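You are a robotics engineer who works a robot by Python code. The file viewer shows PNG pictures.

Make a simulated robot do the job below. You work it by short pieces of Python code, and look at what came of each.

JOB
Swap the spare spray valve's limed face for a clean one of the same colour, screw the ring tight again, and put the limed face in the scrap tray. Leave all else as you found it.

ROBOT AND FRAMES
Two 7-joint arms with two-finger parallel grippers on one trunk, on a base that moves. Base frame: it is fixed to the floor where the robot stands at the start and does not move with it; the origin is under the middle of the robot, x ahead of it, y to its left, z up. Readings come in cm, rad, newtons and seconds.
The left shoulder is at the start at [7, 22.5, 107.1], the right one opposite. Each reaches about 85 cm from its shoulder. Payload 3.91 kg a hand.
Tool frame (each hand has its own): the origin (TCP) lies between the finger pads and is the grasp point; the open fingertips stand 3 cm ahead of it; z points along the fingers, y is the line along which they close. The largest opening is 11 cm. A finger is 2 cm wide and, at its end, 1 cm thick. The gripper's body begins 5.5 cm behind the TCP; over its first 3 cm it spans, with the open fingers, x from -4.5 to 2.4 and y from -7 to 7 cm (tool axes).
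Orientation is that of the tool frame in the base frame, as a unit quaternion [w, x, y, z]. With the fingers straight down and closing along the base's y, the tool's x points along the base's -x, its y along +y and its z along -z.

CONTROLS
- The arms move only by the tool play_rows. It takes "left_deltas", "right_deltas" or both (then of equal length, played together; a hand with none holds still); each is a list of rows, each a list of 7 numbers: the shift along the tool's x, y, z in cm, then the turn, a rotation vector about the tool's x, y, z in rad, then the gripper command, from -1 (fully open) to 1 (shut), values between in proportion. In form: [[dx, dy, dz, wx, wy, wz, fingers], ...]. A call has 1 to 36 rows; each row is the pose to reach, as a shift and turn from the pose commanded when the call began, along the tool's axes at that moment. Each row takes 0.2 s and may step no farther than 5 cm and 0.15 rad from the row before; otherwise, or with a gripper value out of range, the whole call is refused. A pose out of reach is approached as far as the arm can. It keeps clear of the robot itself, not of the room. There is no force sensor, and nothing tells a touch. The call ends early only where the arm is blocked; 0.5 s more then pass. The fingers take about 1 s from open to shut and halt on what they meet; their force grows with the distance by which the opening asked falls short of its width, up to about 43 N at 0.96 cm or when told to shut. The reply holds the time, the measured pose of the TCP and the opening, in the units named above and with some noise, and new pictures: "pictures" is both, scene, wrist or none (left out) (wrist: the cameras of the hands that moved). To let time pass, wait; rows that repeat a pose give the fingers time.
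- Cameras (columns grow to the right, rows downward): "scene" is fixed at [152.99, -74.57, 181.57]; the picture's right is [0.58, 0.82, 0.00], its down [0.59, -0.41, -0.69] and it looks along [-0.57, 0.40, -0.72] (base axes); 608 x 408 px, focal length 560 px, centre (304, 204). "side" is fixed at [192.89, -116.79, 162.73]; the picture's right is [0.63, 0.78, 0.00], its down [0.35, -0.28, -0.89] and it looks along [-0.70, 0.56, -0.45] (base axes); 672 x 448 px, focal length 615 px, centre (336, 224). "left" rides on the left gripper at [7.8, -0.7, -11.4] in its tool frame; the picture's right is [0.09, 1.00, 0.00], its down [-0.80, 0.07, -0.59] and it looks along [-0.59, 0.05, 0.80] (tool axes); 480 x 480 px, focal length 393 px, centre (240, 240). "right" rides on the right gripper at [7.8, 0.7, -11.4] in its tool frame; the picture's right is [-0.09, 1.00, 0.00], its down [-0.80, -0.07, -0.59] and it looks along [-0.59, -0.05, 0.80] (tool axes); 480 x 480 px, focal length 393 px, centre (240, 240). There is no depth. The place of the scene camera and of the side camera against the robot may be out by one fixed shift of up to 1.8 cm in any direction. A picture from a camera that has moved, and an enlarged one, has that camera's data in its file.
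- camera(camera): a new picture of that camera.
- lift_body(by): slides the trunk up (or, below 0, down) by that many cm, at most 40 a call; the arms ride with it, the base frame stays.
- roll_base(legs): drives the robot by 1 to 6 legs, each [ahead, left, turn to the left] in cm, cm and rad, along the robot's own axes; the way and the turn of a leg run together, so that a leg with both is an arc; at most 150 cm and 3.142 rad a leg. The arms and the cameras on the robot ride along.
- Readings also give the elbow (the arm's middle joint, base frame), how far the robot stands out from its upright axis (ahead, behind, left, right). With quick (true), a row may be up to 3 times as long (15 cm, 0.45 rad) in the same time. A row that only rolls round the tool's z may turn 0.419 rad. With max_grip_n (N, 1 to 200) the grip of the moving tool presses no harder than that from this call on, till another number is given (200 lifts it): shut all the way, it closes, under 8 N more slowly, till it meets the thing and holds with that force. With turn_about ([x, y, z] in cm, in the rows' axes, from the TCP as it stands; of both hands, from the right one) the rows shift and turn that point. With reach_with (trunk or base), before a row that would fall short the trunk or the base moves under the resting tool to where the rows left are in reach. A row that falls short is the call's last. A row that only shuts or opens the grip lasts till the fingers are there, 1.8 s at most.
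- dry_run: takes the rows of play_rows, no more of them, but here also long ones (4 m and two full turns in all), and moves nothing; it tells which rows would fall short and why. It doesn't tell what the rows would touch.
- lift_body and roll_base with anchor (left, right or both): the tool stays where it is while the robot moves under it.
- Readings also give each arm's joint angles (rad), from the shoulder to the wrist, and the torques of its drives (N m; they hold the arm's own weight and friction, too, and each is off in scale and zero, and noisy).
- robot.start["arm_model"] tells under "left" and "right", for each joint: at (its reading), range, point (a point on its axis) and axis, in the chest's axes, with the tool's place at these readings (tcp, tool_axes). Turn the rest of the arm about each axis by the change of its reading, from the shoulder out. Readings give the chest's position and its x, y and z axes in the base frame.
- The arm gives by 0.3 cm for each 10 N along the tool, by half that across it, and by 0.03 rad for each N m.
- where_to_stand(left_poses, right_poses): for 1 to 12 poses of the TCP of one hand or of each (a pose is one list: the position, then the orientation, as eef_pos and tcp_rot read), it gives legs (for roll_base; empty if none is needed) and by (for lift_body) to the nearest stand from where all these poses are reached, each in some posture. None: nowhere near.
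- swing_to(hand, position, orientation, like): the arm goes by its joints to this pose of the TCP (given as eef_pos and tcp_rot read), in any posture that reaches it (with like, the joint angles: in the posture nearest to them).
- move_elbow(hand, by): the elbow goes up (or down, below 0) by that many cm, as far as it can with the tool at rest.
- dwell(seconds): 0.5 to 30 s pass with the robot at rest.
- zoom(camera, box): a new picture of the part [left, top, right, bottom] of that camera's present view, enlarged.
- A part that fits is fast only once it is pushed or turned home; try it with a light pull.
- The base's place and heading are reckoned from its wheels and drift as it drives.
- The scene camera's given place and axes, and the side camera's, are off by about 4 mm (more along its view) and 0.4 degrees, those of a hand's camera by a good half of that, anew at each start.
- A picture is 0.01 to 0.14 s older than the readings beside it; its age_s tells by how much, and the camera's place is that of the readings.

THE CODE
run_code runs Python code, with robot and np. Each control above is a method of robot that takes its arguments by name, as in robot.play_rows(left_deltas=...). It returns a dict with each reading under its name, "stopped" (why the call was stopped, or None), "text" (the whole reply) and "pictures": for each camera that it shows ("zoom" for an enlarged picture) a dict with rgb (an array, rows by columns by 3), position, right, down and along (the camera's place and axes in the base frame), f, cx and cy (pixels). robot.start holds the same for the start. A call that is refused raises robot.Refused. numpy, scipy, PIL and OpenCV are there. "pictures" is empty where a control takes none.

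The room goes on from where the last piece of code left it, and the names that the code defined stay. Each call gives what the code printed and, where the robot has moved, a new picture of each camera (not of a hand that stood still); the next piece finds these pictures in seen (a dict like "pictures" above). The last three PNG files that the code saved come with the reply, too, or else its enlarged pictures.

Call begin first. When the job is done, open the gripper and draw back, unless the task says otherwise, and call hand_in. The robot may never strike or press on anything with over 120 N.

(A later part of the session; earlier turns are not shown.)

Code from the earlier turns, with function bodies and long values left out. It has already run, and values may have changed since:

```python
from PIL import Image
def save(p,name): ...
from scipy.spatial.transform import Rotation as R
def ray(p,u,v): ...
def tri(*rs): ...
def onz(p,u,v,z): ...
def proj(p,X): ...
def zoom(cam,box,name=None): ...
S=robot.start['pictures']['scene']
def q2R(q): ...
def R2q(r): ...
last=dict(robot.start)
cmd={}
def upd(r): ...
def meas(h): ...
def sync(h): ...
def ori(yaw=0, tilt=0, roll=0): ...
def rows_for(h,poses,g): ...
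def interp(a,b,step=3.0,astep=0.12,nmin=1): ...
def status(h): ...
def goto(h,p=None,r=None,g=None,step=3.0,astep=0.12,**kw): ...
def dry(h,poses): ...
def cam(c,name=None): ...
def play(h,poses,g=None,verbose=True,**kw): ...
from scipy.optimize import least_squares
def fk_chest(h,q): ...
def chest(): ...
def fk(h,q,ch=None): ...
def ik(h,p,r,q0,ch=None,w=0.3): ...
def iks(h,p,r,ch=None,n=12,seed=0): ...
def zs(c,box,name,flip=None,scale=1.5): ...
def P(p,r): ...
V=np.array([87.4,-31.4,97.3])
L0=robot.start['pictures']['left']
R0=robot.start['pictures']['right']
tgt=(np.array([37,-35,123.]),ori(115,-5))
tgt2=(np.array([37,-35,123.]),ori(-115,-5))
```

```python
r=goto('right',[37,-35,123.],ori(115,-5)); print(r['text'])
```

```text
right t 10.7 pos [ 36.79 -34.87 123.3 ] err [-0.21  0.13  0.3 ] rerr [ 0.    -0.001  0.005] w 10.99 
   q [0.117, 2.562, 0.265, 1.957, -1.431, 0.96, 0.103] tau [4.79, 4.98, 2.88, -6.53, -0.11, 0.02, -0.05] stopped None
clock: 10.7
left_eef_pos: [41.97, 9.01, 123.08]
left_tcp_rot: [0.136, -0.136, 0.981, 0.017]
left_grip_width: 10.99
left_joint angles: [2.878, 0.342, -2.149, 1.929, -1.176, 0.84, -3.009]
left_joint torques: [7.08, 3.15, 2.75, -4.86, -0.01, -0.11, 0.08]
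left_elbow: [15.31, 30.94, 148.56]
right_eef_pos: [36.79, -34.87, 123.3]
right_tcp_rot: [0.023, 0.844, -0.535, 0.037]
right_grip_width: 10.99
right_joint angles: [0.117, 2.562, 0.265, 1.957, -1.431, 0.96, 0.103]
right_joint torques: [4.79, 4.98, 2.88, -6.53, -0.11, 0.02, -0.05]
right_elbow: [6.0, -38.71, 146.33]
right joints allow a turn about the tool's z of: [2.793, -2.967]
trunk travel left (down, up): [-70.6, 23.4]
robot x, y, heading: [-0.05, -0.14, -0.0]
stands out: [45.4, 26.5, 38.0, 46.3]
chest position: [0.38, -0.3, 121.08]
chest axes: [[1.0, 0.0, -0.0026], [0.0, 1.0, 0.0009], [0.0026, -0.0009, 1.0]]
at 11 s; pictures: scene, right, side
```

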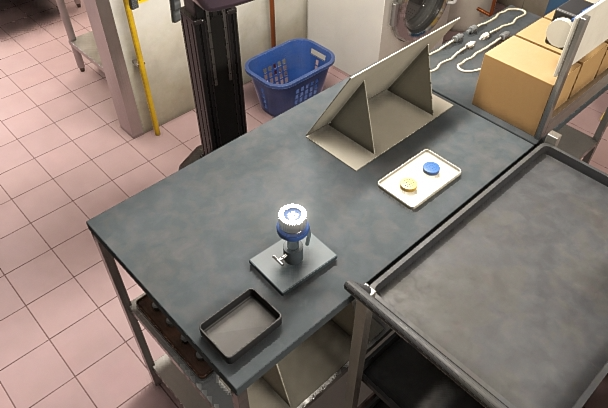

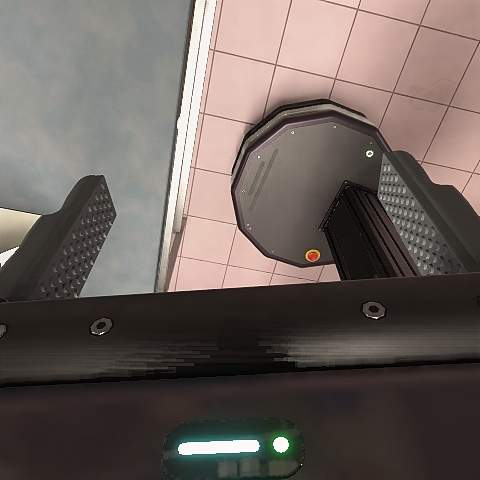

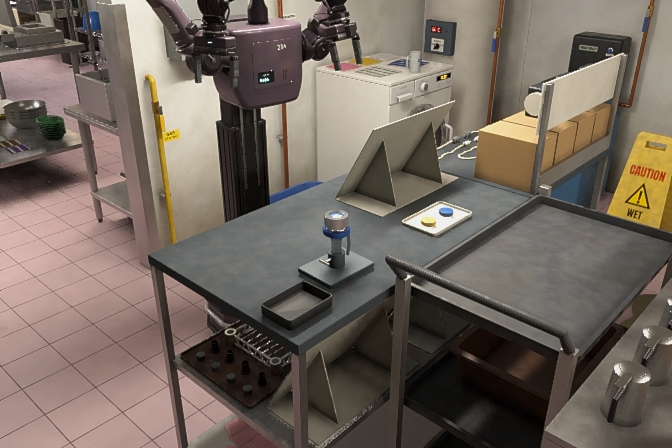

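```python
p=seen['right']
for uv,z in[((194,0),81.5),((155,290),81.5),((208,50),15),((183,220),15),((208,50),47),((231,185),20),((231,185),28)]:
    print(uv,z,onz(p,*uv,z).round(1))
print('pillar',onz(S,132,138,0),onz(S,157,133,0),'basket',onz(S,275,116,0),onz(S,325,92,0))
def chs(x,y,hd,z): return (np.array([x,y,z]),R.from_euler('z',hd,degrees=True).as_matrix())
card=[np.array([68-5.5*s,-2.6+41.4*s,108.3])*t+np.array([53.1-5.5*s,-3.7+41.4*s,82])*(1-t) for s in np.linspace(0,1,21) for t in np.linspace(0,1,12)]
card=np.array(card)
def clear(pts,tcp):
    P_=np.vstack([pts[1:],tcp]);m=1e9
    for a,b in zip(P_[:-1],P_[1:]):
        for s in np.linspace(0,1,8): m=min(m,np.linalg.norm(card-(a+(b-a)*s),axis=1).min())
    return m
q0=np.array([0.117,2.3,0.265,1.3,-0.5,0.96,0.1])
for st in[(13.5,-24,60,121),(13.5,-24,75,121),(13.5,-24,85,121),(13,-20,75,121),(13,-20,75,115),(12.5,-16,70,118)]:
    ch=chs(*st);print(st)
    for nm,pp,o in[('ring',[87.4,-31.4,98],ori(60)),('ringup',[87.4,-31.4,108],ori(60)),('face',[83.5,14.3,85.8],ori(60)),('scrap',[95,-49,86.5],ori(-20,20)),('park',[72,-35,85],ori(60))]:
        q,e,m=ik('right',np.array(pp),o,q0,ch)
        t,_,pts=fk('right',q,ch)
        print('  ',nm,q.round(2),'e',round(e,2),'marg',m.min().round(2),'elbow',pts[3].round(0),'card',round(clear(pts,t),1))
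```

```text
(194, 0) 81.5 [ 44.5 -39.   81.5]
(155, 290) 81.5 [38.4  4.8 81.5]
(208, 50) 15 [ 44.  -26.3  15. ]
(183, 220) 15 [35.7 27.9 15. ]
(208, 50) 47 [ 42.7 -30.2  47. ]
(231, 185) 20 [25.1  7.5 20. ]
(231, 185) 28 [26.1  4.1 28. ]
pillar [-78.23627962 -18.33352592   0.        ] [-74.6274021   -6.25251967   0.        ] basket [-51.73416078  50.94534028   0.        ] [-54.01267898  85.66543017   0.        ]
(13.5, -24, 60, 121)
   ring [-0.11  2.11 -0.63  1.39 -0.92  0.66  1.46] e 0.0 marg 0.45 elbow [ 61. -40. 135.] card 33.8
   ringup [-0.08  2.3  -0.62  1.35 -1.03  0.86  1.39] e 0.0 marg 0.27 elbow [ 58. -38. 140.] card 34.7
   face [-1.14  2.56  0.31  1.17 -0.53  0.6   2.34] e 9.33 marg 0.01 elbow [ 62. -17. 130.] card 9.5
   scrap [-0.85  2.03 -0.99  1.12  0.28  0.39 -2.85] e 0.0 marg 0.15 elbow [ 65. -35. 128.] card 37.3
   park [ 0.48  2.07 -1.33  1.94 -0.7   0.16  1.58] e 0.0 marg 0.5 elbow [ 57. -48. 133.] card 32.1
(13.5, -24, 75, 121)
   ring [ 0.41  2.21 -1.32  1.41 -0.84  0.69  1.4 ] e 0.0 marg 0.36 elbow [ 60. -36. 136.] card 33.5
   ringup [ 0.31  2.36 -1.18  1.36 -0.99  0.87  1.3 ] e 0.0 marg 0.2 elbow [ 57. -34. 140.] card 34.7
   face [ 0.83  0.57  0.48  0.63 -0.8  -1.61  0.33] e 0.0 marg 0.4 elbow [ 58.  -9. 106.] card 2.0
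   scrap [-0.55  1.75 -1.7   0.94  0.64  0.33 -2.59] e 0.0 marg 0.41 elbow [ 66. -30. 124.] card 30.9
   park [-0.03  2.23 -1.63  1.94  0.08  0.29  1.82] e 0.0 marg 0.34 elbow [ 61. -29. 138.] card 31.8
(13.5, -24, 85, 121)
   ring [ 0.59  2.3  -1.67  1.36 -0.75  0.75  1.36] e 0.0 marg 0.26 elbow [ 59. -32. 136.] card 32.9
   ringup [ 0.47  2.43 -1.51  1.31 -0.94  0.92  1.23] e 0.0 marg 0.14 elbow [ 57. -31. 140.] card 34.7
   face [ 1.51  1.05 -2.06  0.56 -1.24  0.44  1.6 ] e 0.01 marg 0.23 elbow [ 63.  -5. 119.] card 8.3
   scrap [-0.89  1.38 -2.04  0.51  1.04 -0.03 -2.01] e 0.01 marg 0.26 elbow [ 65. -28. 117.] card 26.9
   park [-0.3   2.08 -1.88  1.85  0.58  0.26  2.  ] e 0.0 marg 0.48 elbow [ 64. -18. 134.] card 27.8
(13, -20, 75, 121)
   ring [ 0.45  2.21 -1.43  1.35 -0.8   0.73  1.33] e 0.0 marg 0.36 elbow [ 59. -32. 136.] card 32.9
   ringup [ 0.33  2.35 -1.29  1.3  -0.95  0.91  1.22] e 0.0 marg 0.21 elbow [ 57. -31. 140.] card 34.7
   face [ 1.53  0.87 -2.11  0.56 -1.22  0.46  1.61] e 0.01 marg 0.24 elbow [ 63.  -5. 119.] card 8.3
   scrap [-0.57  1.57 -1.93  0.65  0.87  0.27 -2.35] e 0.0 marg 0.58 elbow [ 65. -29. 120.] card 28.2
   park [-0.17  2.18 -1.71  1.87  0.3   0.32  1.84] e 0.0 marg 0.39 elbow [ 62. -24. 136.] card 30.5
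(13, -20, 75, 115)
   ring [ 0.38  2.3  -1.34  1.33 -0.9   0.83  1.27] e 0.0 marg 0.26 elbow [ 57. -32. 132.] card 31.9
   ringup [ 0.22  2.43 -1.25  1.22 -1.01  1.07  1.15] e 0.0 marg 0.14 elbow [ 56. -29. 136.] card 34.7
   face [ 1.72  0.91 -2.2   0.66 -1.32  0.46  1.61] e 0.01 marg 0.15 elbow [ 63.  -6. 117.] card 7.2
   scrap [-0.54  1.68 -2.1   0.72  1.01  0.22 -2.28] e 0.01 marg 0.46 elbow [ 65. -27. 117.] card 25.8
   park [-0.3   2.34 -1.73  1.94  0.44  0.4   1.9 ] e 0.0 marg 0.23 elbow [ 60. -20. 134.] card 28.7
(12.5, -16, 70, 118)
   ring [ 0.32  2.21 -1.29  1.29 -0.85  0.81  1.25] e 0.0 marg 0.36 elbow [ 58. -30. 134.] card 32.0
   ringup [ 0.19  2.35 -1.19  1.21 -0.97  1.02  1.15] e 0.0 marg 0.21 elbow [ 56. -28. 138.] card 34.7
   face [ 1.64  0.89 -2.11  0.7  -1.28  0.4   1.6 ] e 0.01 marg 0.19 elbow [ 64.  -6. 119.] card 8.3
   scrap [-0.59  1.57 -1.96  0.49  0.96  0.31 -2.27] e 0.02 marg 0.46 elbow [ 63. -29. 117.] card 27.6
   park [-0.14  2.26 -1.68  1.87  0.24  0.4   1.77] e 0.0 marg 0.3 elbow [ 59. -24. 136.] card 30.1
at 11 s; pictures: none, as the robot has not moved
```

```python
def roll(legs,**kw):
    r=upd(robot.roll_base(legs=legs,**kw)); sync('left');sync('right'); print(r['stopped'],last['robot x, y, heading'],last['chest position']); return r
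goto('right',[37,-35,123.],ori(60,0))
r=roll([[0,0,1.309]])
hd=last['robot x, y, heading'][2]
d=R.from_euler('z',-hd).apply([10-last['robot x, y, heading'][0],0-last['robot x, y, heading'][1],0])
r=roll([[float(d[0]),float(d[1]),0]]);print(r['text'])
```

```text
right t 13.0 pos [ 36.94 -34.76 123.01] err [-0.06  0.24  0.01] rerr [-0.001 -0.003 -0.002] w 10.99 
   q [0.093, 2.539, 0.255, 1.913, -1.456, 1.011, 1.019] tau [4.39, 5.7, 3.29, -6.36, -0.09, 0.06, -0.07] stopped None
None [0.05, 0.29, 1.347] [0.11, 0.39, 121.09]
None [10.22, -0.21, 1.348] [10.43, -0.01, 121.1]
clock: 18.3
left_eef_pos: [10.93, 42.71, 123.07]
left_tcp_rot: [-0.096, 0.718, -0.682, -0.098]
left_grip_width: 10.99
left_joint angles: [2.88, 0.344, -2.149, 1.93, -1.176, 0.84, -3.009]
left_joint torques: [7.25, 2.88, 2.59, -4.54, -0.11, -0.21, 0.0]
left_elbow: [-16.7, 21.67, 148.61]
right_eef_pos: [52.39, 27.88, 123.13]
right_tcp_rot: [-0.001, 0.931, -0.364, 0.0]
right_grip_width: 10.99
right_joint angles: [0.091, 2.541, 0.257, 1.911, -1.456, 1.012, 1.016]
right_joint torques: [4.99, 6.36, 3.45, -6.2, -0.09, 0.12, 0.04]
right_elbow: [49.61, -2.17, 146.18]
trunk travel left (down, up): [-70.6, 23.4]
robot x, y, heading: [10.22, -0.21, 1.348]
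stands out: [45.4, 26.5, 37.9, 47.0]
chest position: [10.43, -0.01, 121.1]
chest axes: [[0.2213, 0.9752, -0.0027], [-0.9752, 0.2213, 0.0018], [0.0024, 0.0023, 1.0]]
at 18 s; pictures: scene, right, left, side
```

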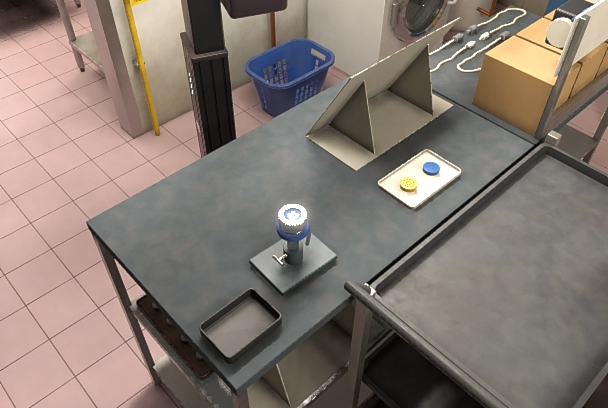

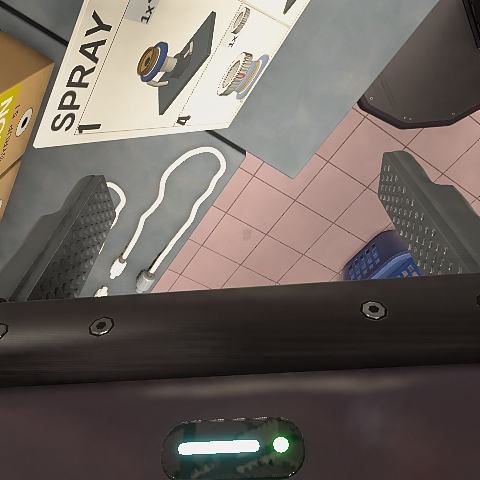

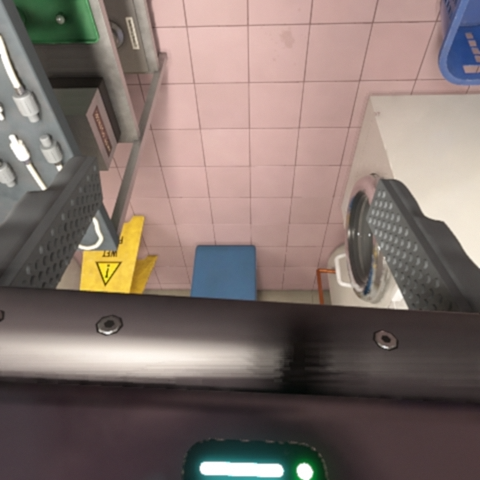

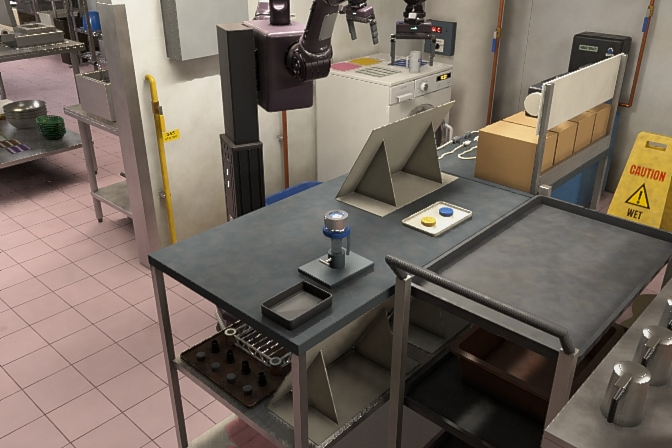

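```python
a=(np.array([83.5,14.3,122.]),ori(97)); b=(np.array([83.5,14.3,104.]),ori(97))
path=interp(cmd['right'],a)+interp(a,b)
d=dry('right',path)
if 'fall short' not in d['text']:
    r=play('right',path)
    t,_,pts=fk('right',last['right_joint angles']);print(pts.round(1),clear(pts,t),last['chest position'])
```

```text
every row is in reach
right t 22.4 pos [ 83.34  14.52 103.84] err [-0.16  0.22 -0.16] rerr [ 0.003  0.003 -0.001] w 10.99 
   q [0.028, 2.14, -0.572, 1.344, -1.171, 0.674, 0.962] tau [4.47, 16.7, 3.77, -4.94, -0.12, 0.08, -0.03] stopped None
[[ 26.9   3.1 121.1]
 [ 33.7   1.5 121.1]
 [ 41.1  -0.3 125.9]
 [ 59.2  -2.9 136.4]
 [ 79.   16.3 129.1]
 [ 83.1  14.2 123.2]
 [ 83.1  14.2 117.7]] 17.221584289465778 [10.46, -0.04, 121.08]
at 22 s; pictures: scene, right, side
```

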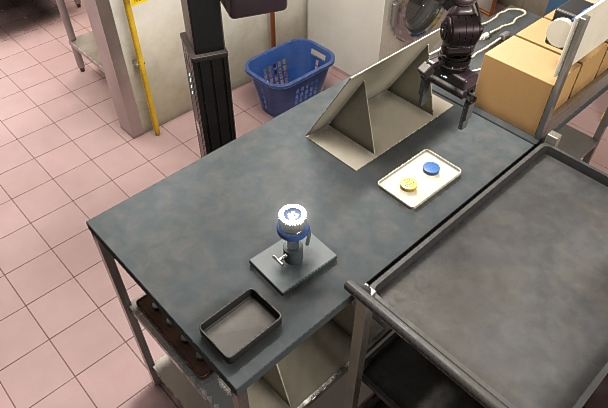

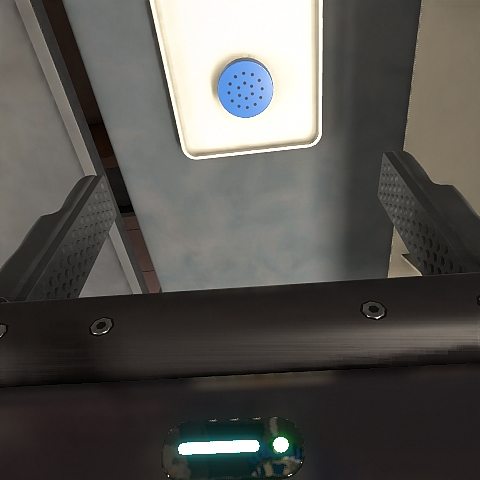

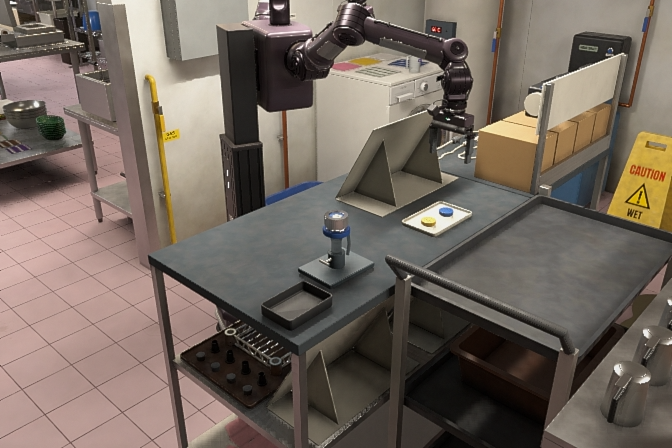

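```python
import cv2
def handpic(h,X,half=45):
    r=upd(robot.camera(camera=h)); p=r['pictures'][h]
    u,v=proj(p,X); 
    u=min(max(u,half),480-half);v=min(max(v,half),480-half)
    r2=upd(robot.zoom(camera=h,box=[int(u-half),int(v-half),int(u-half)+2*half,int(v-half)+2*half])); z=r2['pictures']['zoom']
    z['tcp']=meas(h); z['q']=list(last[h+'_joint angles']); z['full']=p
    return z
F=np.array([83.5,14.3,83.3])
z=handpic('right',F); print({k:v for k,v in z.items() if k not in('rgb','full')}); save(z,'f0.png')
r=robot.camera(camera='right');print(r.keys())
views=[z]
```

```text
{'position': array([ 83.7 ,   6.64, 115.33]), 'right': array([-0.9993, -0.0354,  0.0012]), 'down': array([-0.0277,  0.8019,  0.5969]), 'along': array([-0.022 ,  0.5964, -0.8023]), 'f': 2096.6, 'cx': 250.7, 'cy': 1141.3, 'age_s': 0.045, 'tcp': (array([ 83.34,  14.52, 103.84]), Rotation.from_matrix(array([[ 0.12135834, -0.99260425, -0.00299428],
                            [-0.99260425, -0.12136634,  0.00265048],
                            [-0.00299428,  0.00265048, -0.999992  ]]))), 'q': [0.028, 2.14, -0.572, 1.344, -1.171, 0.674, 0.962]}
dict_keys(['stopped', 'text', 'taken', 'pictures'])
at 22 s; pictures: f0.png
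```

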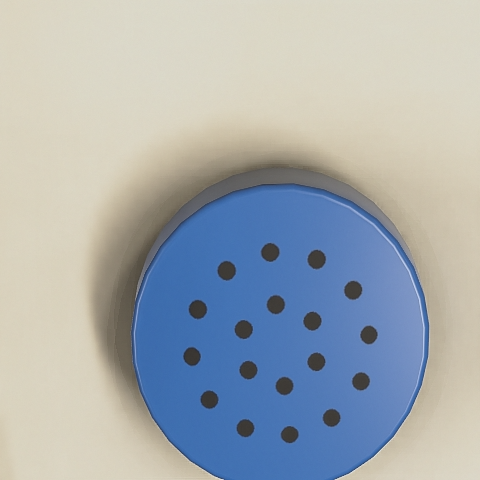

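```python
def holes(z,dbg=False):
    im=z['rgb'].astype(np.float32)
    blue=((im[...,2]-im[...,0])>35).astype(np.uint8)
    n,lab,st,_=cv2.connectedComponentsWithStats(blue)
    k=1+np.argmax(st[1:,4]); m=(lab==k).astype(np.uint8)
    cs,hier=cv2.findContours(m,cv2.RETR_CCOMP,cv2.CHAIN_APPROX_NONE)
    out=[]
    for c,hh in zip(cs,hier[0]):
        if hh[3]>=0 and 30<cv2.contourArea(c)<1500:
            M=cv2.moments(c); out.append((M['m10']/M['m00']+.5,M['m01']/M['m00']+.5))
    return np.array(out)
h0=holes(z);print(len(h0))
F=np.mean([onz(z,u,v,83.3) for u,v in h0],0);print(F)
views=[handpic('right',F)]
for pos,yaw in [([83.5,14.3,104],142),([83.5,14.3,104],187),([83.5,14.3,104],245),([83.5,14.3,95],245),([83.5,14.3,95],187),([83.5,14.3,95],97)]:
    tg=(np.array(pos,float),ori(yaw))
    r=play('right',interp(cmd['right'],tg,astep=0.14)+[tg])
    if r.get('bad'): break
    z=handpic('right',F,half=45 if pos[2]>100 else 60);views.append(z)
    hh=holes(z);print(len(hh),np.mean([onz(z,u,v,83.3) for u,v in hh],0).round(2))
t,_,pts=fk('right',last['right_joint angles']);print(pts.round(1),clear(pts,t),last['chest position'])
save(z,'f1.png')
```

```text
18
[82.90372258 15.7201308  83.3       ]
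right t 23.9 pos [ 83.37  14.45 104.08] err [-0.13  0.15  0.08] rerr [-0.001  0.003  0.008] w 10.99 
   q [-0.066, 2.251, -0.663, 1.398, -0.941, 0.787, 0.309] tau [4.5, 15.84, 3.33, -6.15, -0.05, 0.07, 0.06] stopped None
19 [82.64 15.51 83.3 ]
right t 25.5 pos [ 83.51  14.5  103.91] err [ 0.01  0.2  -0.09] rerr [-0.006 -0.     0.006] w 10.99 
   q [-0.148, 2.349, -0.754, 1.447, -0.693, 0.86, -0.319] tau [4.78, 15.58, 2.21, -6.37, -0.01, 0.01, -0.02] stopped None
18 [82.76 15.27 83.3 ]
right t 27.4 pos [ 83.4   14.52 103.96] err [-0.1   0.22 -0.04] rerr [-0.004 -0.     0.003] w 10.99 
   q [-0.255, 2.459, -0.876, 1.492, -0.332, 0.92, -1.096] tau [5.37, 13.8, 1.17, -7.02, -0.07, 0.06, 0.04] stopped None
18 [83.07 15.12 83.3 ]
right t 28.7 pos [83.32 14.44 95.06] err [-0.18  0.14  0.06] rerr [ 0.001 -0.002 -0.001] w 10.99 
   q [-0.384, 2.307, -0.819, 1.48, -0.272, 0.756, -1.059] tau [5.33, 14.58, 1.24, -6.49, -0.05, 0.11, -0.03] stopped None
18 [83.13 15.2  83.3 ]
right t 30.8 pos [83.45 14.5  95.03] err [-0.05  0.2   0.03] rerr [-0.002 -0.002  0.002] w 10.99 
   q [-0.232, 2.173, -0.71, 1.433, -0.639, 0.693, -0.286] tau [5.13, 15.47, 2.53, -5.93, 0.05, 0.14, -0.05] stopped None
18 [82.86 15.23 83.3 ]
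right t 33.5 pos [83.49 14.55 95.08] err [-0.01  0.25  0.08] rerr [0.001 0.001 0.002] w 10.99 
   q [0.016, 1.957, -0.595, 1.333, -1.086, 0.508, 0.993] tau [4.25, 16.59, 4.23, -4.17, -0.12, 0.07, 0.01] stopped None
18 [83.04 15.93 83.3 ]
[[ 26.9   3.1 121.1]
 [ 33.7   1.5 121.1]
 [ 41.8  -0.4 124.5]
 [ 61.5  -3.3 131.3]
 [ 80.   15.9 120.8]
 [ 83.3  14.3 114.3]
 [ 83.3  14.3 108.8]] 17.35624769208656 [10.4, -0.06, 121.08]
at 33 s; pictures: scene, right, side, f1.png
```

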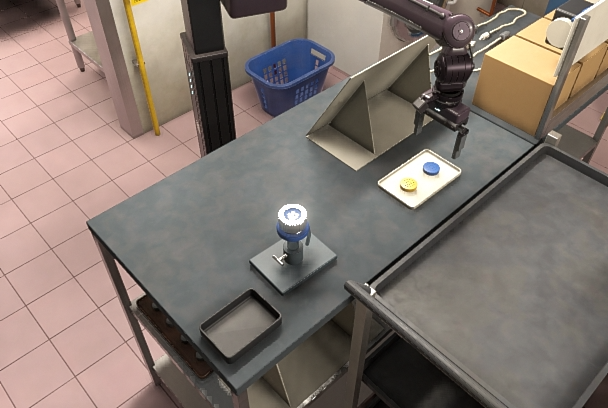

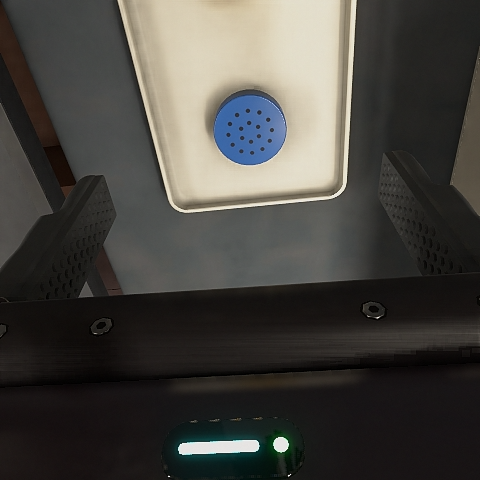

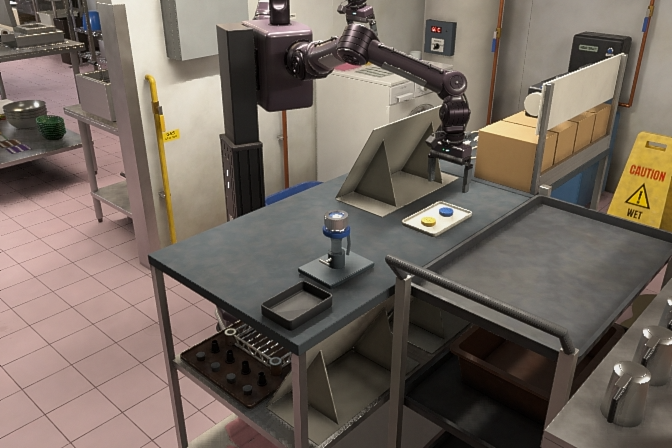

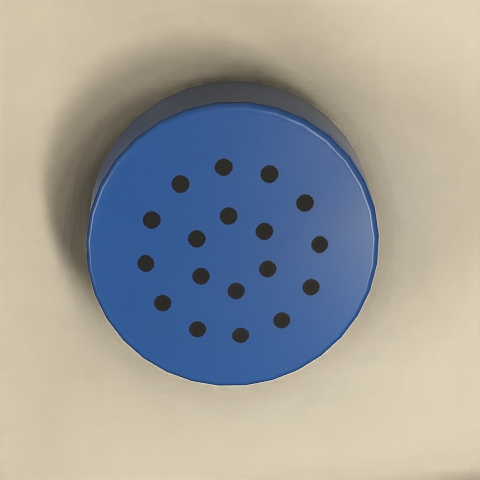

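```python
def camR(z): return R.from_matrix(np.array([z['right'],z['down'],z['along']]).T)
for z in views:
    p,r=z['tcp']; print(r.inv().apply(z['position']-p).round(3),(r.inv()*camR(z)).as_rotvec().round(4))
cin=np.mean([z['tcp'][1].inv().apply(z['position']-z['tcp'][0]) for z in views],0)
rin=R.concatenate([z['tcp'][1].inv()*camR(z) for z in views]).mean()
def corr(z,cal):
    # corrected copy of a hand picture; cal = shift (camera axes) and turn (camera axes)
    Rc=camR(z); o=dict(z); o['position']=np.array(z['position'])+Rc.apply(cal[:3]); M=(Rc*R.from_rotvec(cal[3:6])).as_matrix()
    o['right'],o['down'],o['along']=M[:,0],M[:,1],M[:,2]; return o
def projN(p,X):
    q=np.array(X,float)-np.array(p['position']);zz=q@np.array(p['along'])
    return np.stack([p['cx']+p['f']*(q@np.array(p['right']))/zz,p['cy']+p['f']*(q@np.array(p['down']))/zz],-1)
obs=[]
ref=None
for z in views:
    hh=holes(z); W=np.array([onz(z,u,v,83.3) for u,v in hh]); c=np.median(W,0); 
    keep=np.linalg.norm(W-c,axis=1)<1.6; hh=hh[keep];W=W[keep]; c=W.mean(0)
    if ref is None: ref=(W-c)[:,:2]
    idx=[np.argmin(np.linalg.norm(ref-(w-c)[:2],axis=1)) for w in W]
    obs.append((hh,idx)); print(len(hh),len(set(idx)))
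print(np.linalg.norm(ref,axis=1).round(3))
def res(x):
    cal=x[:6];zf=x[6];XY=x[7:43].reshape(18,2);nz=x[43:].reshape(-1,6);out=[]
    for z,(hh,idx),n in zip(views,obs,nz):
        c=corr(z,cal+n); X=np.c_[XY[idx],np.full(len(idx),zf)]
        out.append(((projN(c,X)-hh)/0.7).ravel())
    out.append(cal[:3]/0.25);out.append(cal[3:]/0.005);out.append((nz[:,:3]/0.03).ravel());out.append((nz[:,3:]/0.001).ravel())
    return np.concatenate(out)
x0=np.r_[np.zeros(6),83.3,(ref+[83,15.4]).ravel(),np.zeros(6*len(views))]
s=least_squares(res,x0,x_scale='jac');x=s.x
cov=np.linalg.inv(s.jac.T@s.jac);sd=np.sqrt(np.diag(cov))
print('cal',x[:6].round(4),sd[:6].round(4),'z',x[6],sd[6],'cost',s.cost);XY=x[7:43].reshape(18,2);print(XY.mean(0),np.linalg.norm(XY-XY.mean(0),axis=1).round(3));print(x[43:].reshape(-1,6).round(4))
CAL=x[:6].copy();F=np.r_[XY.mean(0),x[6]]
```

```text
[  7.831   0.629 -11.512] [-0.4809 -0.527   1.5946]
[  7.763   0.595 -11.308] [-0.4796 -0.525   1.5982]
[  7.775   0.728 -11.499] [-0.4801 -0.5245  1.5975]
[  7.654   0.83  -11.388] [-0.4779 -0.5244  1.5999]
[  7.854   0.83  -11.476] [-0.4831 -0.5247  1.5971]
[  7.938   0.78  -11.284] [-0.4824 -0.5273  1.5957]
[  7.559   0.439 -11.321] [-0.4816 -0.5262  1.5967]
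18 18
18 18
18 18
18 18
18 18
18 18
18 18
[1.323 1.324 1.323 1.322 0.59  1.321 0.589 0.59  1.321 1.322 0.59  0.59
 1.322 0.592 1.322 1.322 1.323 1.322]
cal [-0.0971 -0.0518 -0.0408  0.0038 -0.0025 -0.0012] [0.0764 0.1627 0.2069 0.0024 0.0035 0.0043] z 83.79038282959402 0.2896755620543917 cost 21.070674999642698
[83.14235305 15.47221271] [1.297 1.297 1.296 1.297 0.579 1.297 0.579 0.579 1.297 1.297 0.579 0.578
 1.297 0.579 1.297 1.297 1.297 1.297]
[[-0.0173  0.0275  0.0284 -0.0012 -0.0007  0.    ]
 [-0.0178 -0.0028 -0.0092  0.0002 -0.0005 -0.0003]
 [-0.0061 -0.025  -0.0106  0.001  -0.0002 -0.    ]
 [ 0.0274 -0.0107 -0.0185  0.0006  0.001   0.0002]
 [ 0.0144  0.0349  0.0313 -0.0011  0.0003  0.0003]
 [-0.0552  0.0321  0.0062 -0.0009 -0.0015 -0.0002]
 [ 0.0532 -0.0568 -0.0281  0.0016  0.0016  0.    ]]
at 33 s; pictures: none, as the robot has not moved
```

```python
for i in range(4):
    r=robot.camera(camera='right');p=r['pictures']['right'];print(p['position'],p['along'],p['right'],r['taken'])
for i in range(6):
    r=upd(robot.dwell(seconds=0.5));p=robot.camera(camera='right')['pictures']['right']
    pp,rr=meas('right')
    print(last['right_eef_pos'],last['right_tcp_rot'],p['position'],p['along'],rr.inv().apply(p['position']-pp).round(2),last['right_grip_width'])
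```

```text
[ 84.01   6.98 106.39] [-0.0228  0.5951 -0.8033] [-0.9993 -0.0366  0.0012] 
[ 84.01   6.98 106.39] [-0.0228  0.5951 -0.8033] [-0.9993 -0.0366  0.0012] 
[ 84.01   6.98 106.39] [-0.0228  0.5951 -0.8033] [-0.9993 -0.0366  0.0012] 
[ 84.01   6.98 106.39] [-0.0228  0.5951 -0.8033] [-0.9993 -0.0366  0.0012] 
[83.47, 14.55, 95.08] [0.0, 0.75, -0.661, -0.001] [ 83.94   6.79 106.41] [-0.0255  0.5948 -0.8035] [  7.74   0.52 -11.34] 10.99
[83.47, 14.54, 95.08] [0.0, 0.751, -0.66, -0.002] [ 83.95   6.79 106.42] [-0.0257  0.5946 -0.8036] [  7.71   0.55 -11.36] 10.99
[83.47, 14.54, 95.08] [0.0, 0.751, -0.66, -0.002] [ 83.95   6.79 106.42] [-0.0257  0.5946 -0.8036] [  7.71   0.55 -11.36] 10.99
[83.47, 14.55, 95.08] [0.0, 0.751, -0.66, -0.002] [ 83.95   6.79 106.42] [-0.0257  0.5947 -0.8035] [  7.72   0.55 -11.36] 10.99
[83.47, 14.55, 95.08] [0.0, 0.751, -0.66, -0.002] [ 83.95   6.79 106.42] [-0.0257  0.5946 -0.8035] [  7.72   0.55 -11.36] 10.99
[83.47, 14.55, 95.08] [0.0, 0.751, -0.66, -0.002] [ 83.95   6.79 106.42] [-0.0257  0.5947 -0.8035] [  7.72   0.55 -11.36] 10.99
at 37 s; pictures: scene, side
```

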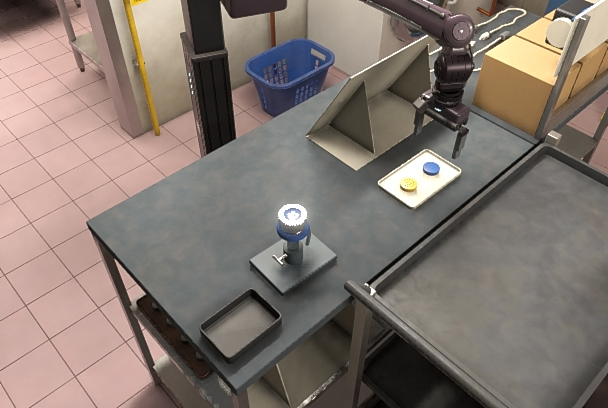

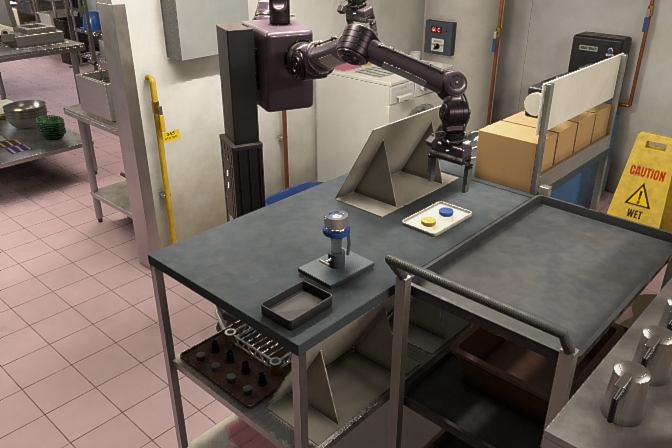

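```python
z2=handpic('right',np.array([82.90372258,15.7201308,83.3]),half=60)
def tofull(z,uv): return (np.array(uv)-[z['cx'],z['cy']])*393/z['f']+240
for zz in (views[-1],z2):
    hh=holes(zz);print(tofull(zz,hh.mean(0)),zz['position'],zz['tcp'][0],zz['age_s'],np.mean([onz(zz,u,v,83.8) for u,v in hh],0))
print(robot.dwell(seconds=0.5)['text'])
```

```text
[250.1108233  132.28941923] [ 84.01   6.98 106.39] [83.49 14.55 95.08] 0.052 [83.05877676 15.74056573 83.8       ]
[249.71040109 132.36607568] [ 83.95   6.79 106.42] [83.47 14.55 95.08] 0.038 [82.97382647 15.55432477 83.8       ]
clock: 37.0
left_eef_pos: [10.74, 42.74, 123.1]
left_tcp_rot: [-0.096, 0.718, -0.682, -0.098]
left_grip_width: 10.99
left_joint angles: [2.878, 0.347, -2.15, 1.934, -1.175, 0.836, -3.011]
left_joint torques: [7.49, 2.56, 2.67, -4.98, -0.04, -0.11, 0.05]
left_elbow: [-17.09, 22.09, 148.59]
right_eef_pos: [83.47, 14.55, 95.08]
right_tcp_rot: [0.0, 0.751, -0.66, -0.002]
right_grip_width: 10.99
right_joint angles: [0.014, 1.958, -0.595, 1.333, -1.086, 0.508, 0.99]
right_joint torques: [4.25, 17.01, 4.33, -4.07, -0.05, 0.07, 0.0]
right_elbow: [61.31, -3.23, 131.47]
trunk travel left (down, up): [-70.6, 23.4]
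robot x, y, heading: [10.2, -0.21, 1.348]
stands out: [45.4, 26.5, 38.0, 75.2]
chest position: [10.39, -0.05, 121.08]
chest axes: [[0.221, 0.9753, -0.0026], [-0.9753, 0.2211, 0.0023], [0.0028, 0.002, 1.0]]
at 37 s; pictures: scene, side, 086_zoom.png
```

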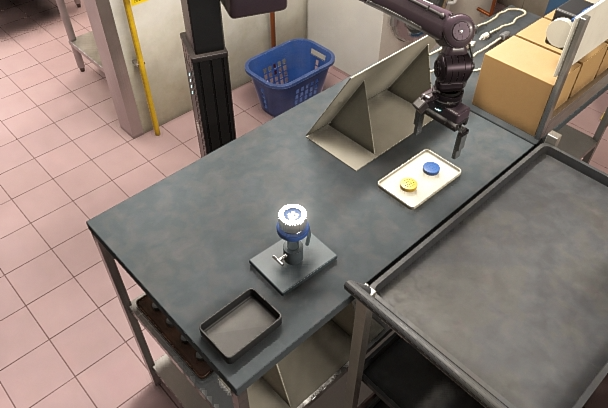

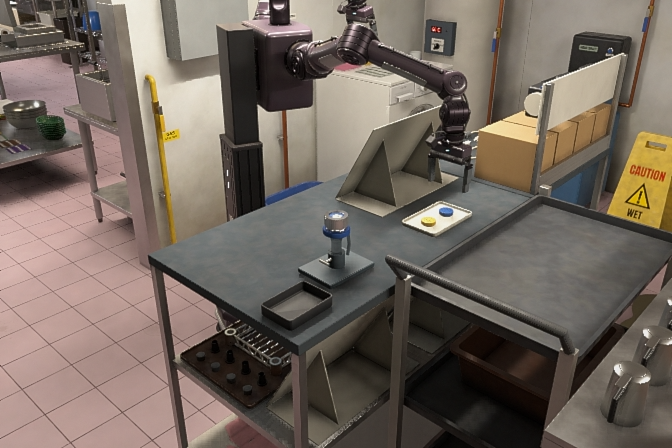

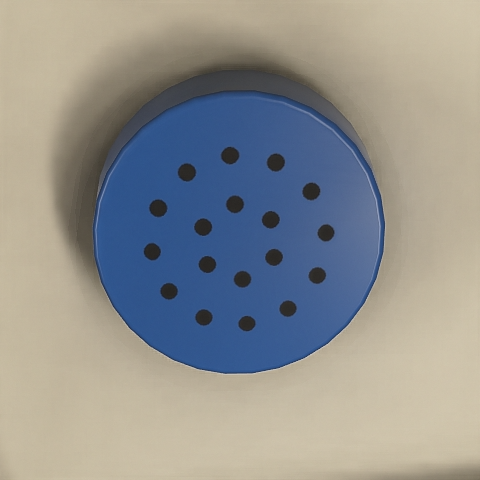

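```python
def gw(w): return float(np.clip(1-2*w/11.0,-1,1))
def setgrip(h,w,n=1,**kw): return play(h,[cmd[h]]*n,g=gw(w),**kw)
def toolcam(z,cin_,rin_):
    o=dict(z);M=rin_.as_matrix();o['position']=np.array(cin_);o['right'],o['down'],o['along']=M[:,0],M[:,1],M[:,2];return o
cmds=[([83.5,14.3,104],97),([83.5,14.3,104],142),([83.5,14.3,104],187),([83.5,14.3,104],245),([83.5,14.3,95],245),([83.5,14.3,95],187),([83.5,14.3,95],97)]
def res(x):
    ci=cin+x[:3];ri=rin*R.from_rotvec(x[3:6]);zf=x[6];XY=x[7:43].reshape(18,2);nz=x[45:].reshape(-1,6);out=[]
    for z,(hh,idx),n,(p,yw) in zip(views,obs,nz,cmds):
        rt=R.from_rotvec(n[3:])*ori(yw);pt=np.array(p)+n[:3]
        c=toolcam(z,pt+rt.apply(ci),rt*ri); X=np.c_[XY[idx],zf+(XY[idx]-[83,15.4])@x[43:45]]
        out.append(((projN(c,X)-hh)/0.4).ravel())
    out.append(x[:3]/0.25);out.append(x[3:6]/0.005);out.append(x[43:45]/0.004);out.append((nz[:,:3]/0.04).ravel());out.append((nz[:,3:]/0.002).ravel())
    return np.concatenate(out)
x0=np.r_[np.zeros(6),83.3,(ref+[83,15.4]).ravel(),0,0,np.zeros(6*len(views))]
s=least_squares(res,x0,x_scale='jac');x=s.x
cov=np.linalg.inv(s.jac.T@s.jac);sd=np.sqrt(np.diag(cov))
print(cin,rin.as_rotvec())
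print('cal',x[:6].round(4),sd[:6].round(4),'z',x[6],sd[6],'cost',s.cost);XY=x[7:43].reshape(18,2);print(XY.mean(0),np.linalg.norm(XY-XY.mean(0),axis=1).round(3));print(x[45:].reshape(-1,6).round(4))
fo=[zs('right',[60,160,140,240],'fa.png',scale=1),zs('right',[355,135,435,215],'fb.png',scale=1)]
setgrip('right',0.0,n=2)
fc=zs('right',[205,140,295,230],'fc.png',scale=1)
```

```text
[  7.76783955   0.69020357 -11.3981015 ] [-0.48079727 -0.52559057  1.5971033 ]
cal [ 0.0038 -0.2037  0.0289  0.004   0.0027  0.0027] [0.0723 0.0736 0.2499 0.0024 0.0034 0.0043] z 83.59005378703554 0.279491440569511 cost 21.8588841385349
[83.02746036 15.26347981] [1.304 1.304 1.304 1.305 0.583 1.304 0.582 0.582 1.305 1.305 0.582 0.582
 1.305 0.583 1.305 1.304 1.305 1.305]
[[-0.0492  0.0075 -0.0379  0.      0.0025 -0.0018]
 [-0.0065 -0.0207  0.0235 -0.0003  0.0003  0.0033]
 [ 0.0644 -0.0337  0.0019 -0.0014 -0.003   0.0019]
 [-0.0261  0.007   0.0106  0.0002  0.0014 -0.0006]
 [-0.0625 -0.0326  0.0508 -0.0013  0.0016 -0.0033]
 [ 0.054   0.02   -0.0425  0.0004 -0.0015 -0.0009]
 [ 0.0259  0.0526 -0.0064  0.0014 -0.0011  0.0015]]
right t 39.0 pos [83.51 14.6  95.16] err [0.01 0.3  0.16] rerr [-0.001 -0.001  0.001] w 0.01 
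   q [0.012, 1.957, -0.592, 1.335, -1.087, 0.501, 0.997] tau [4.28, 16.88, 4.24, -4.12, -0.05, 0.08, 0.0] stopped None
at 39 s; pictures: scene, right, side, fa.png, fb.png, fc.png
```

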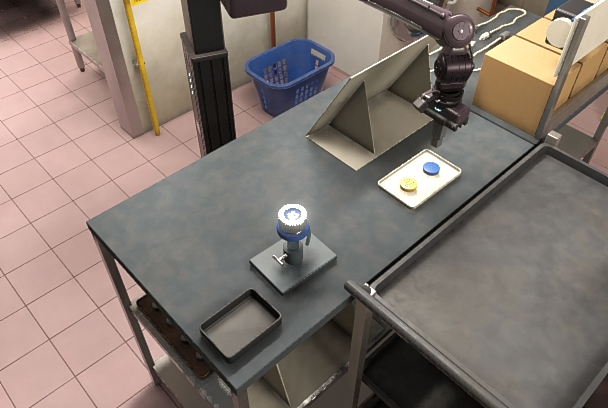

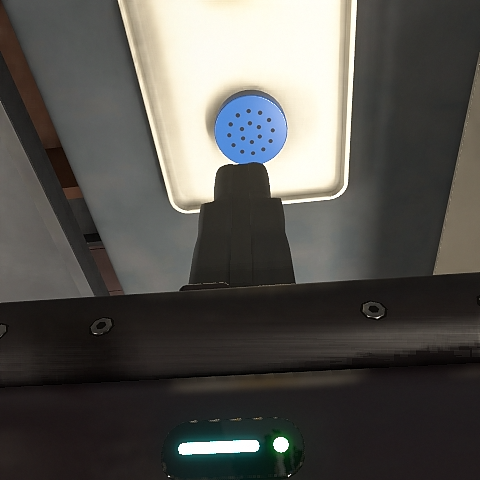

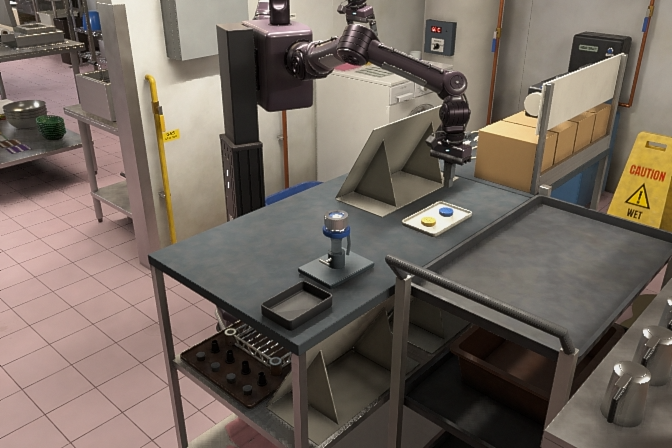

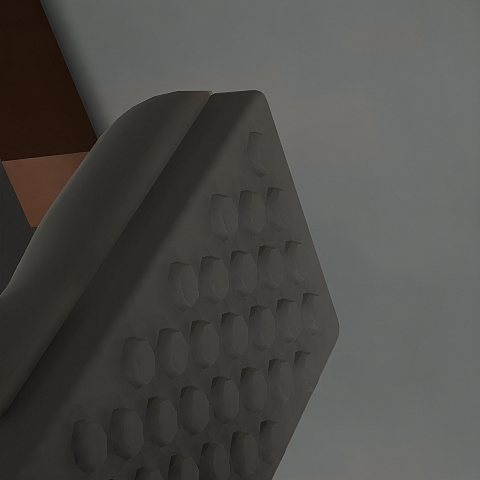

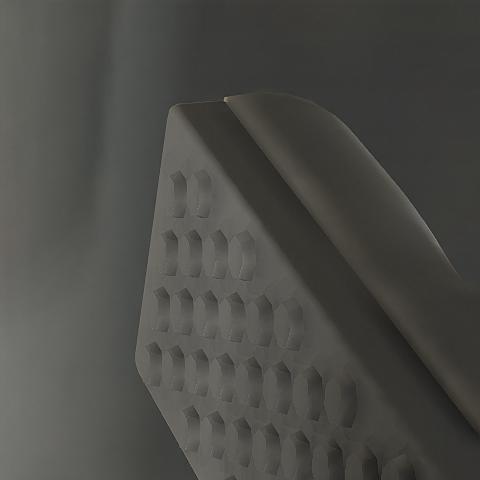

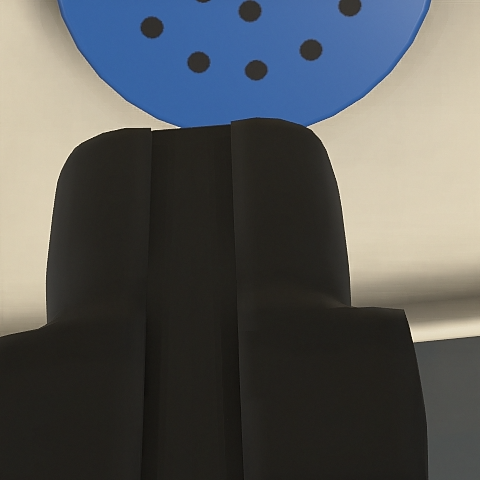

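```python
xs=x.copy()
CI=cin+x[:3];RI=rin*R.from_rotvec(x[3:6])
def ony(p,u,v,y):
    o,d=ray(p,u,v);return o+d*(y-o[1])/d[1]
fobs=[(fo[0],(263,89),(1,-5.495,3)),(fo[0],(342,333),(-1,-5.495,3)),(fo[1],(169,103),(1,5.495,3)),(fo[1],(133,368),(-1,5.495,3)),(fc,(191,126),(1,0,3))]
for zz,uv,X in fobs:
    c=toolcam(zz,CI,RI); print(X,(ony(c,*uv,X[1]) if X[1] else onz(c,*uv,3)).round(2),projN(c,X).round(1),uv)
def res2(x):
    out=[res(x[:-2])];ci=cin+x[:3];ri=rin*R.from_rotvec(x[3:6])
    for zz,uv,X in fobs:
        X=np.array([X[0]*(1+x[-2]),X[1],X[2]+x[-1]])
        out.append((projN(toolcam(zz,ci,ri),X)-uv)/3)
    out.append([x[-2]/0.1,x[-1]/0.05])
    return np.concatenate(out)
s=least_squares(res2,np.r_[xs,0,0],x_scale='jac');x=s.x
cov=np.linalg.inv(s.jac.T@s.jac);sd=np.sqrt(np.diag(cov))
print('cal',x[:6].round(4),sd[:6].round(4),'z',x[6],sd[6],'cost',s.cost,x[-2:]);XY=x[7:43].reshape(18,2);print(XY.mean(0),np.linalg.norm(XY-XY.mean(0),axis=1).round(3))
CI=cin+x[:3];RI=rin*R.from_rotvec(x[3:6]);F=np.r_[XY.mean(0),x[6]]
for zz,uv,X in fobs:
    c=toolcam(zz,CI,RI); print(X,(ony(c,*uv,X[1]) if X[1] else onz(c,*uv,3)).round(2))
```

```text
(1, -5.495, 3) [ 1.13 -5.49  2.81] [276.6  93.5] (263, 89)
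(-1, -5.495, 3) [-0.79 -5.5   2.8 ] [356.6 342.4] (342, 333)
(1, 5.495, 3) [1.07 5.5  2.88] [162.1 105.2] (169, 103)
(-1, 5.495, 3) [-0.9   5.5   2.89] [126.7 372.3] (133, 368)
(1, 0, 3) [ 1.03 -0.03  3.  ] [195.5 129.4] (191, 126)
cal [-0.1548 -0.1858  0.1455  0.0069  0.0029 -0.0002] [0.0355 0.0384 0.0561 0.002  0.0021 0.0016] z 83.64713726217073 0.10529220077683127 cost 25.884481873070904 [-0.02558846 -0.00462309]
[83.0160417  15.25252238] [1.294 1.294 1.294 1.295 0.578 1.295 0.578 0.578 1.295 1.295 0.578 0.578
 1.295 0.578 1.295 1.295 1.295 1.295]
(1, -5.495, 3) [ 0.98 -5.5   2.97]
(-1, -5.495, 3) [-0.95 -5.5   2.99]
(1, 5.495, 3) [0.99 5.5  2.97]
(-1, 5.495, 3) [-0.97  5.5   2.97]
(1, 0, 3) [ 0.98 -0.01  3.  ]
at 39 s; pictures: none, as the robot has not moved
```

```python
from PIL import ImageDraw
from scipy.ndimage import map_coordinates, gaussian_filter
def hz(X,half=60,h='right'):
    # zoom of the right camera round world point X, with the camera pose from the commanded pose and my calibration
    p,r=cmd[h]; full=toolcam(dict(f=393.,cx=240.,cy=240.),p+r.apply(CI),r*RI)
    u,v=projN(full,X); u=min(max(u,half),480-half);v=min(max(v,half),480-half)
    z=robot.zoom(camera=h,box=[int(u-half),int(v-half),int(u-half)+2*half,int(v-half)+2*half])['pictures']['zoom']
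    z=toolcam(z,p+r.apply(CI),r*RI); z['cmd']=(p.copy(),r); return z
def circ(c,r,a0=0,a1=360,n=90):
    a=np.radians(np.linspace(a0,a1,n));return np.c_[c[0]+r*np.cos(a),c[1]+r*np.sin(a),np.full(n,c[2])]
def overlay(z,curves,name,scale=2,gain=1.0):
    im=Image.fromarray(np.clip(z['rgb']*gain,0,255).astype('uint8'));im=im.resize((int(im.width*scale),int(im.height*scale)),Image.BICUBIC);d=ImageDraw.Draw(im)
    cols=['red','lime','magenta','cyan','yellow','orange']
    for i,c in enumerate(curves):
        for u,v in projN(z,c)*scale: d.ellipse([u-1,v-1,u+1,v+1],fill=cols[i%6])
    im.save(name)
setgrip('right',6.5)
tg=(np.array([F[0],F[1],89.5]),ori(97)); play('right',interp(cmd['right'],tg,step=2)+[tg])
z=hz(F,half=65)
hh=holes(z);W=np.array([onz(z,u,v,F[2]) for u,v in hh]);c=W.mean(0);print(len(hh),c,np.sort(np.linalg.norm(W-c,axis=1))[[0,5,6,17]])
overlay(z,[circ(c,2.15),circ(c-[0,0,1.2],2.15)],'o.png')
t,_,pts=fk('right',last['right_joint angles']);print(clear(pts,t))
```

```text
right t 40.2 pos [83.57 14.54 94.93] err [ 0.07  0.24 -0.07] rerr [ 0.004 -0.001 -0.001] w 6.49 
   q [0.017, 1.955, -0.597, 1.332, -1.086, 0.503, 0.993] tau [4.53, 16.91, 4.1, -3.99, -0.03, 0.08, 0.0] stopped None
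right t 41.5 pos [83.1  15.49 89.67] err [0.08 0.24 0.17] rerr [ 0.001 -0.001 -0.001] w 6.49 
   q [-0.086, 1.84, -0.511, 1.297, -1.045, 0.412, 1.005] tau [4.54, 17.48, 4.34, -3.53, -0.05, 0.11, -0.05] stopped None
18 [82.8403572  15.18001623 83.64713726] [0.56945098 0.57183093 1.2766711  1.28243249]
14.059476131862189
at 41 s; pictures: scene, right, side, o.png
```

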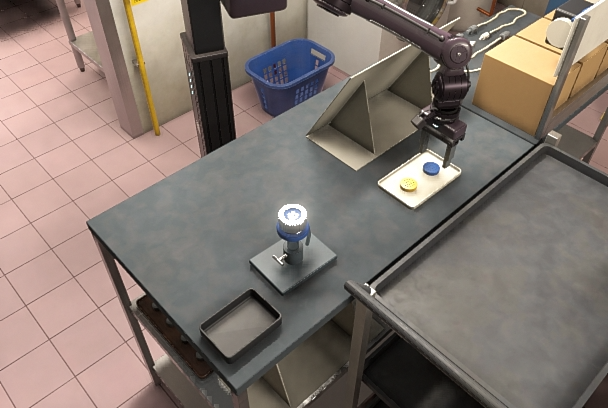

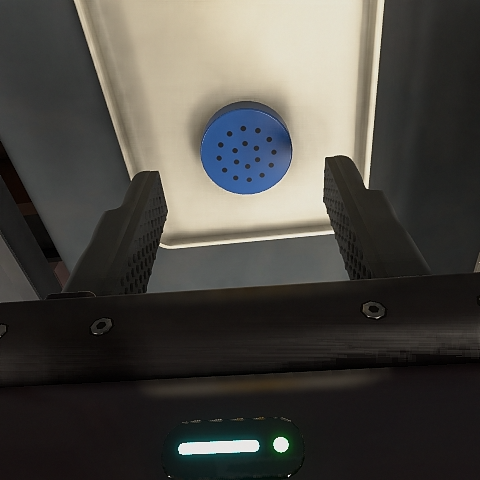

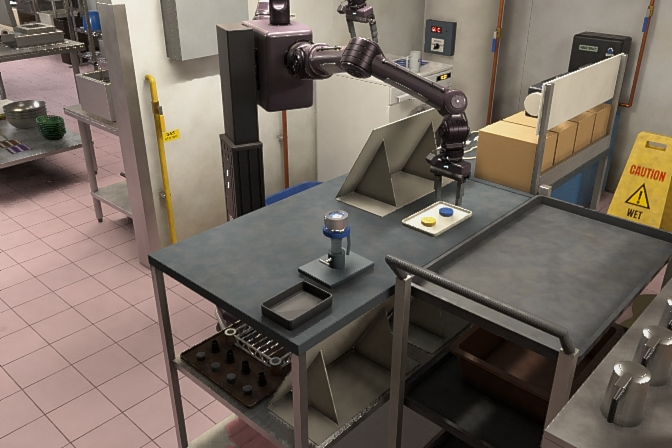

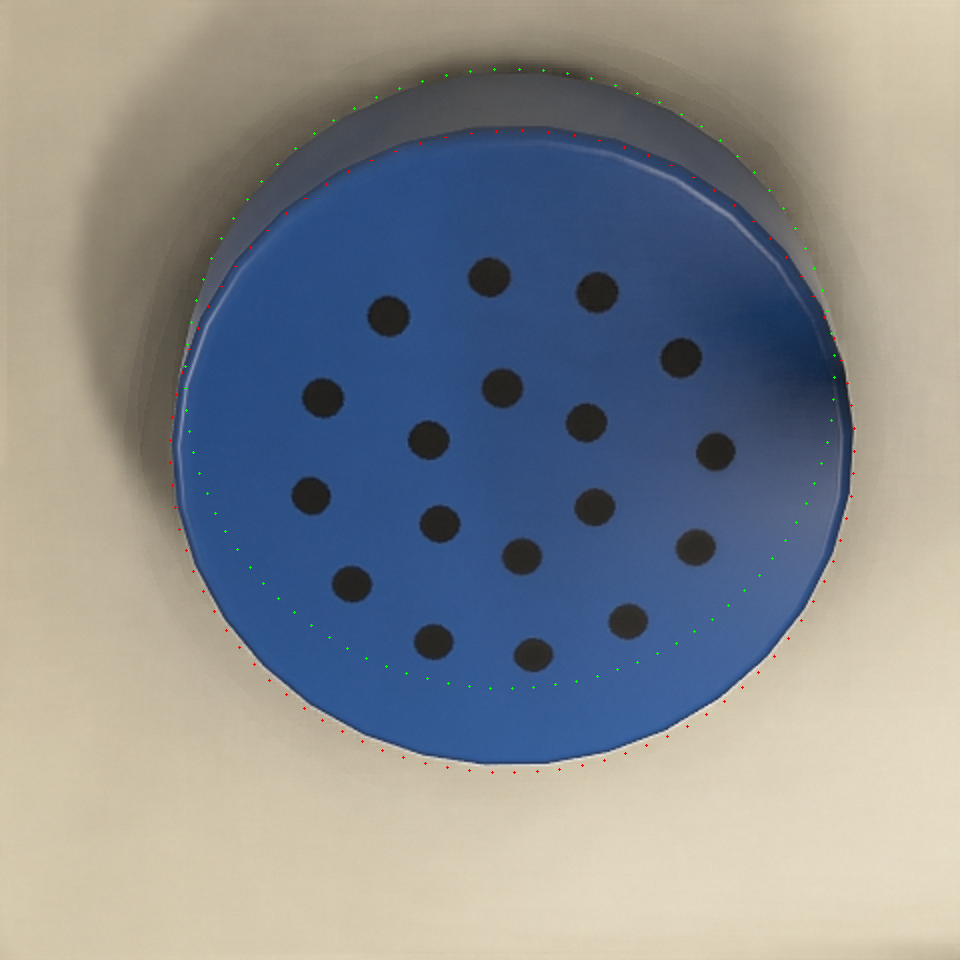

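```python
RH=1.295
def face_tool(guess,half=65):
    # face top centre in the tool frame, from the hole pattern (face taken as level)
    p,r=cmd['right']; z=hz(p+r.apply(guess),half=half)
    hh=holes(z); zz=(p+r.apply(guess))[2]
    for it in range(3):
        W=np.array([onz(z,u,v,zz) for u,v in hh]);c=np.median(W,0);k=np.linalg.norm(W-c,axis=1)<1.7;W=W[k];c=W.mean(0)
        rad=np.sort(np.linalg.norm(W-c,axis=1))[6:].mean()
        zz=z['position'][2]-(z['position'][2]-zz)*RH/rad
    print('holes',len(W),'face in tool',r.inv().apply(c-p).round(3),'world',c.round(2))
    return r.inv().apply(c-p),z
def trel(d,h='right',g=None,step=1.0,hold=1,**kw):
    p,r=cmd[h]; tg=(p+r.apply(d),r); return play(h,interp(cmd[h],tg,step=step)+[tg]*hold,g,**kw)
ft,z=face_tool([0,0,6])
trel([ft[0],ft[1],ft[2]-3.4])
ft,z=face_tool([0,0,3.4],70)
trel([ft[0],ft[1],ft[2]-2.2],step=0.5)
ft,z=face_tool([0,0,2.2],75); save(z,'o.png')
```

```text
holes 18 face in tool [-0.043  0.179  6.061] world [82.83 15.27 83.44]
right t 42.6 pos [82.89 15.37 86.87] err [0.06 0.1  0.03] rerr [ 0.001 -0.001 -0.001] w 6.49 
   q [-0.166, 1.798, -0.468, 1.278, -1.004, 0.387, 1.014] tau [4.83, 17.31, 4.18, -3.22, 0.0, 0.13, -0.01] stopped None
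holes 18 face in tool [-0.102  0.012  3.342] world [82.81 15.37 83.5 ]
right t 44.3 pos [82.69 15.53 85.82] err [-0.12  0.16  0.12] rerr [ 0.001 -0.001 -0.001] w 6.49 
   q [-0.197, 1.77, -0.435, 1.269, -1.002, 0.363, 1.009] tau [4.5, 17.23, 4.43, -3.23, -0.09, 0.1, -0.03] stopped None
holes 18 face in tool [ 0.007 -0.207  2.177] world [83.01 15.39 83.52]
at 44 s; pictures: scene, right, side, o.png
```

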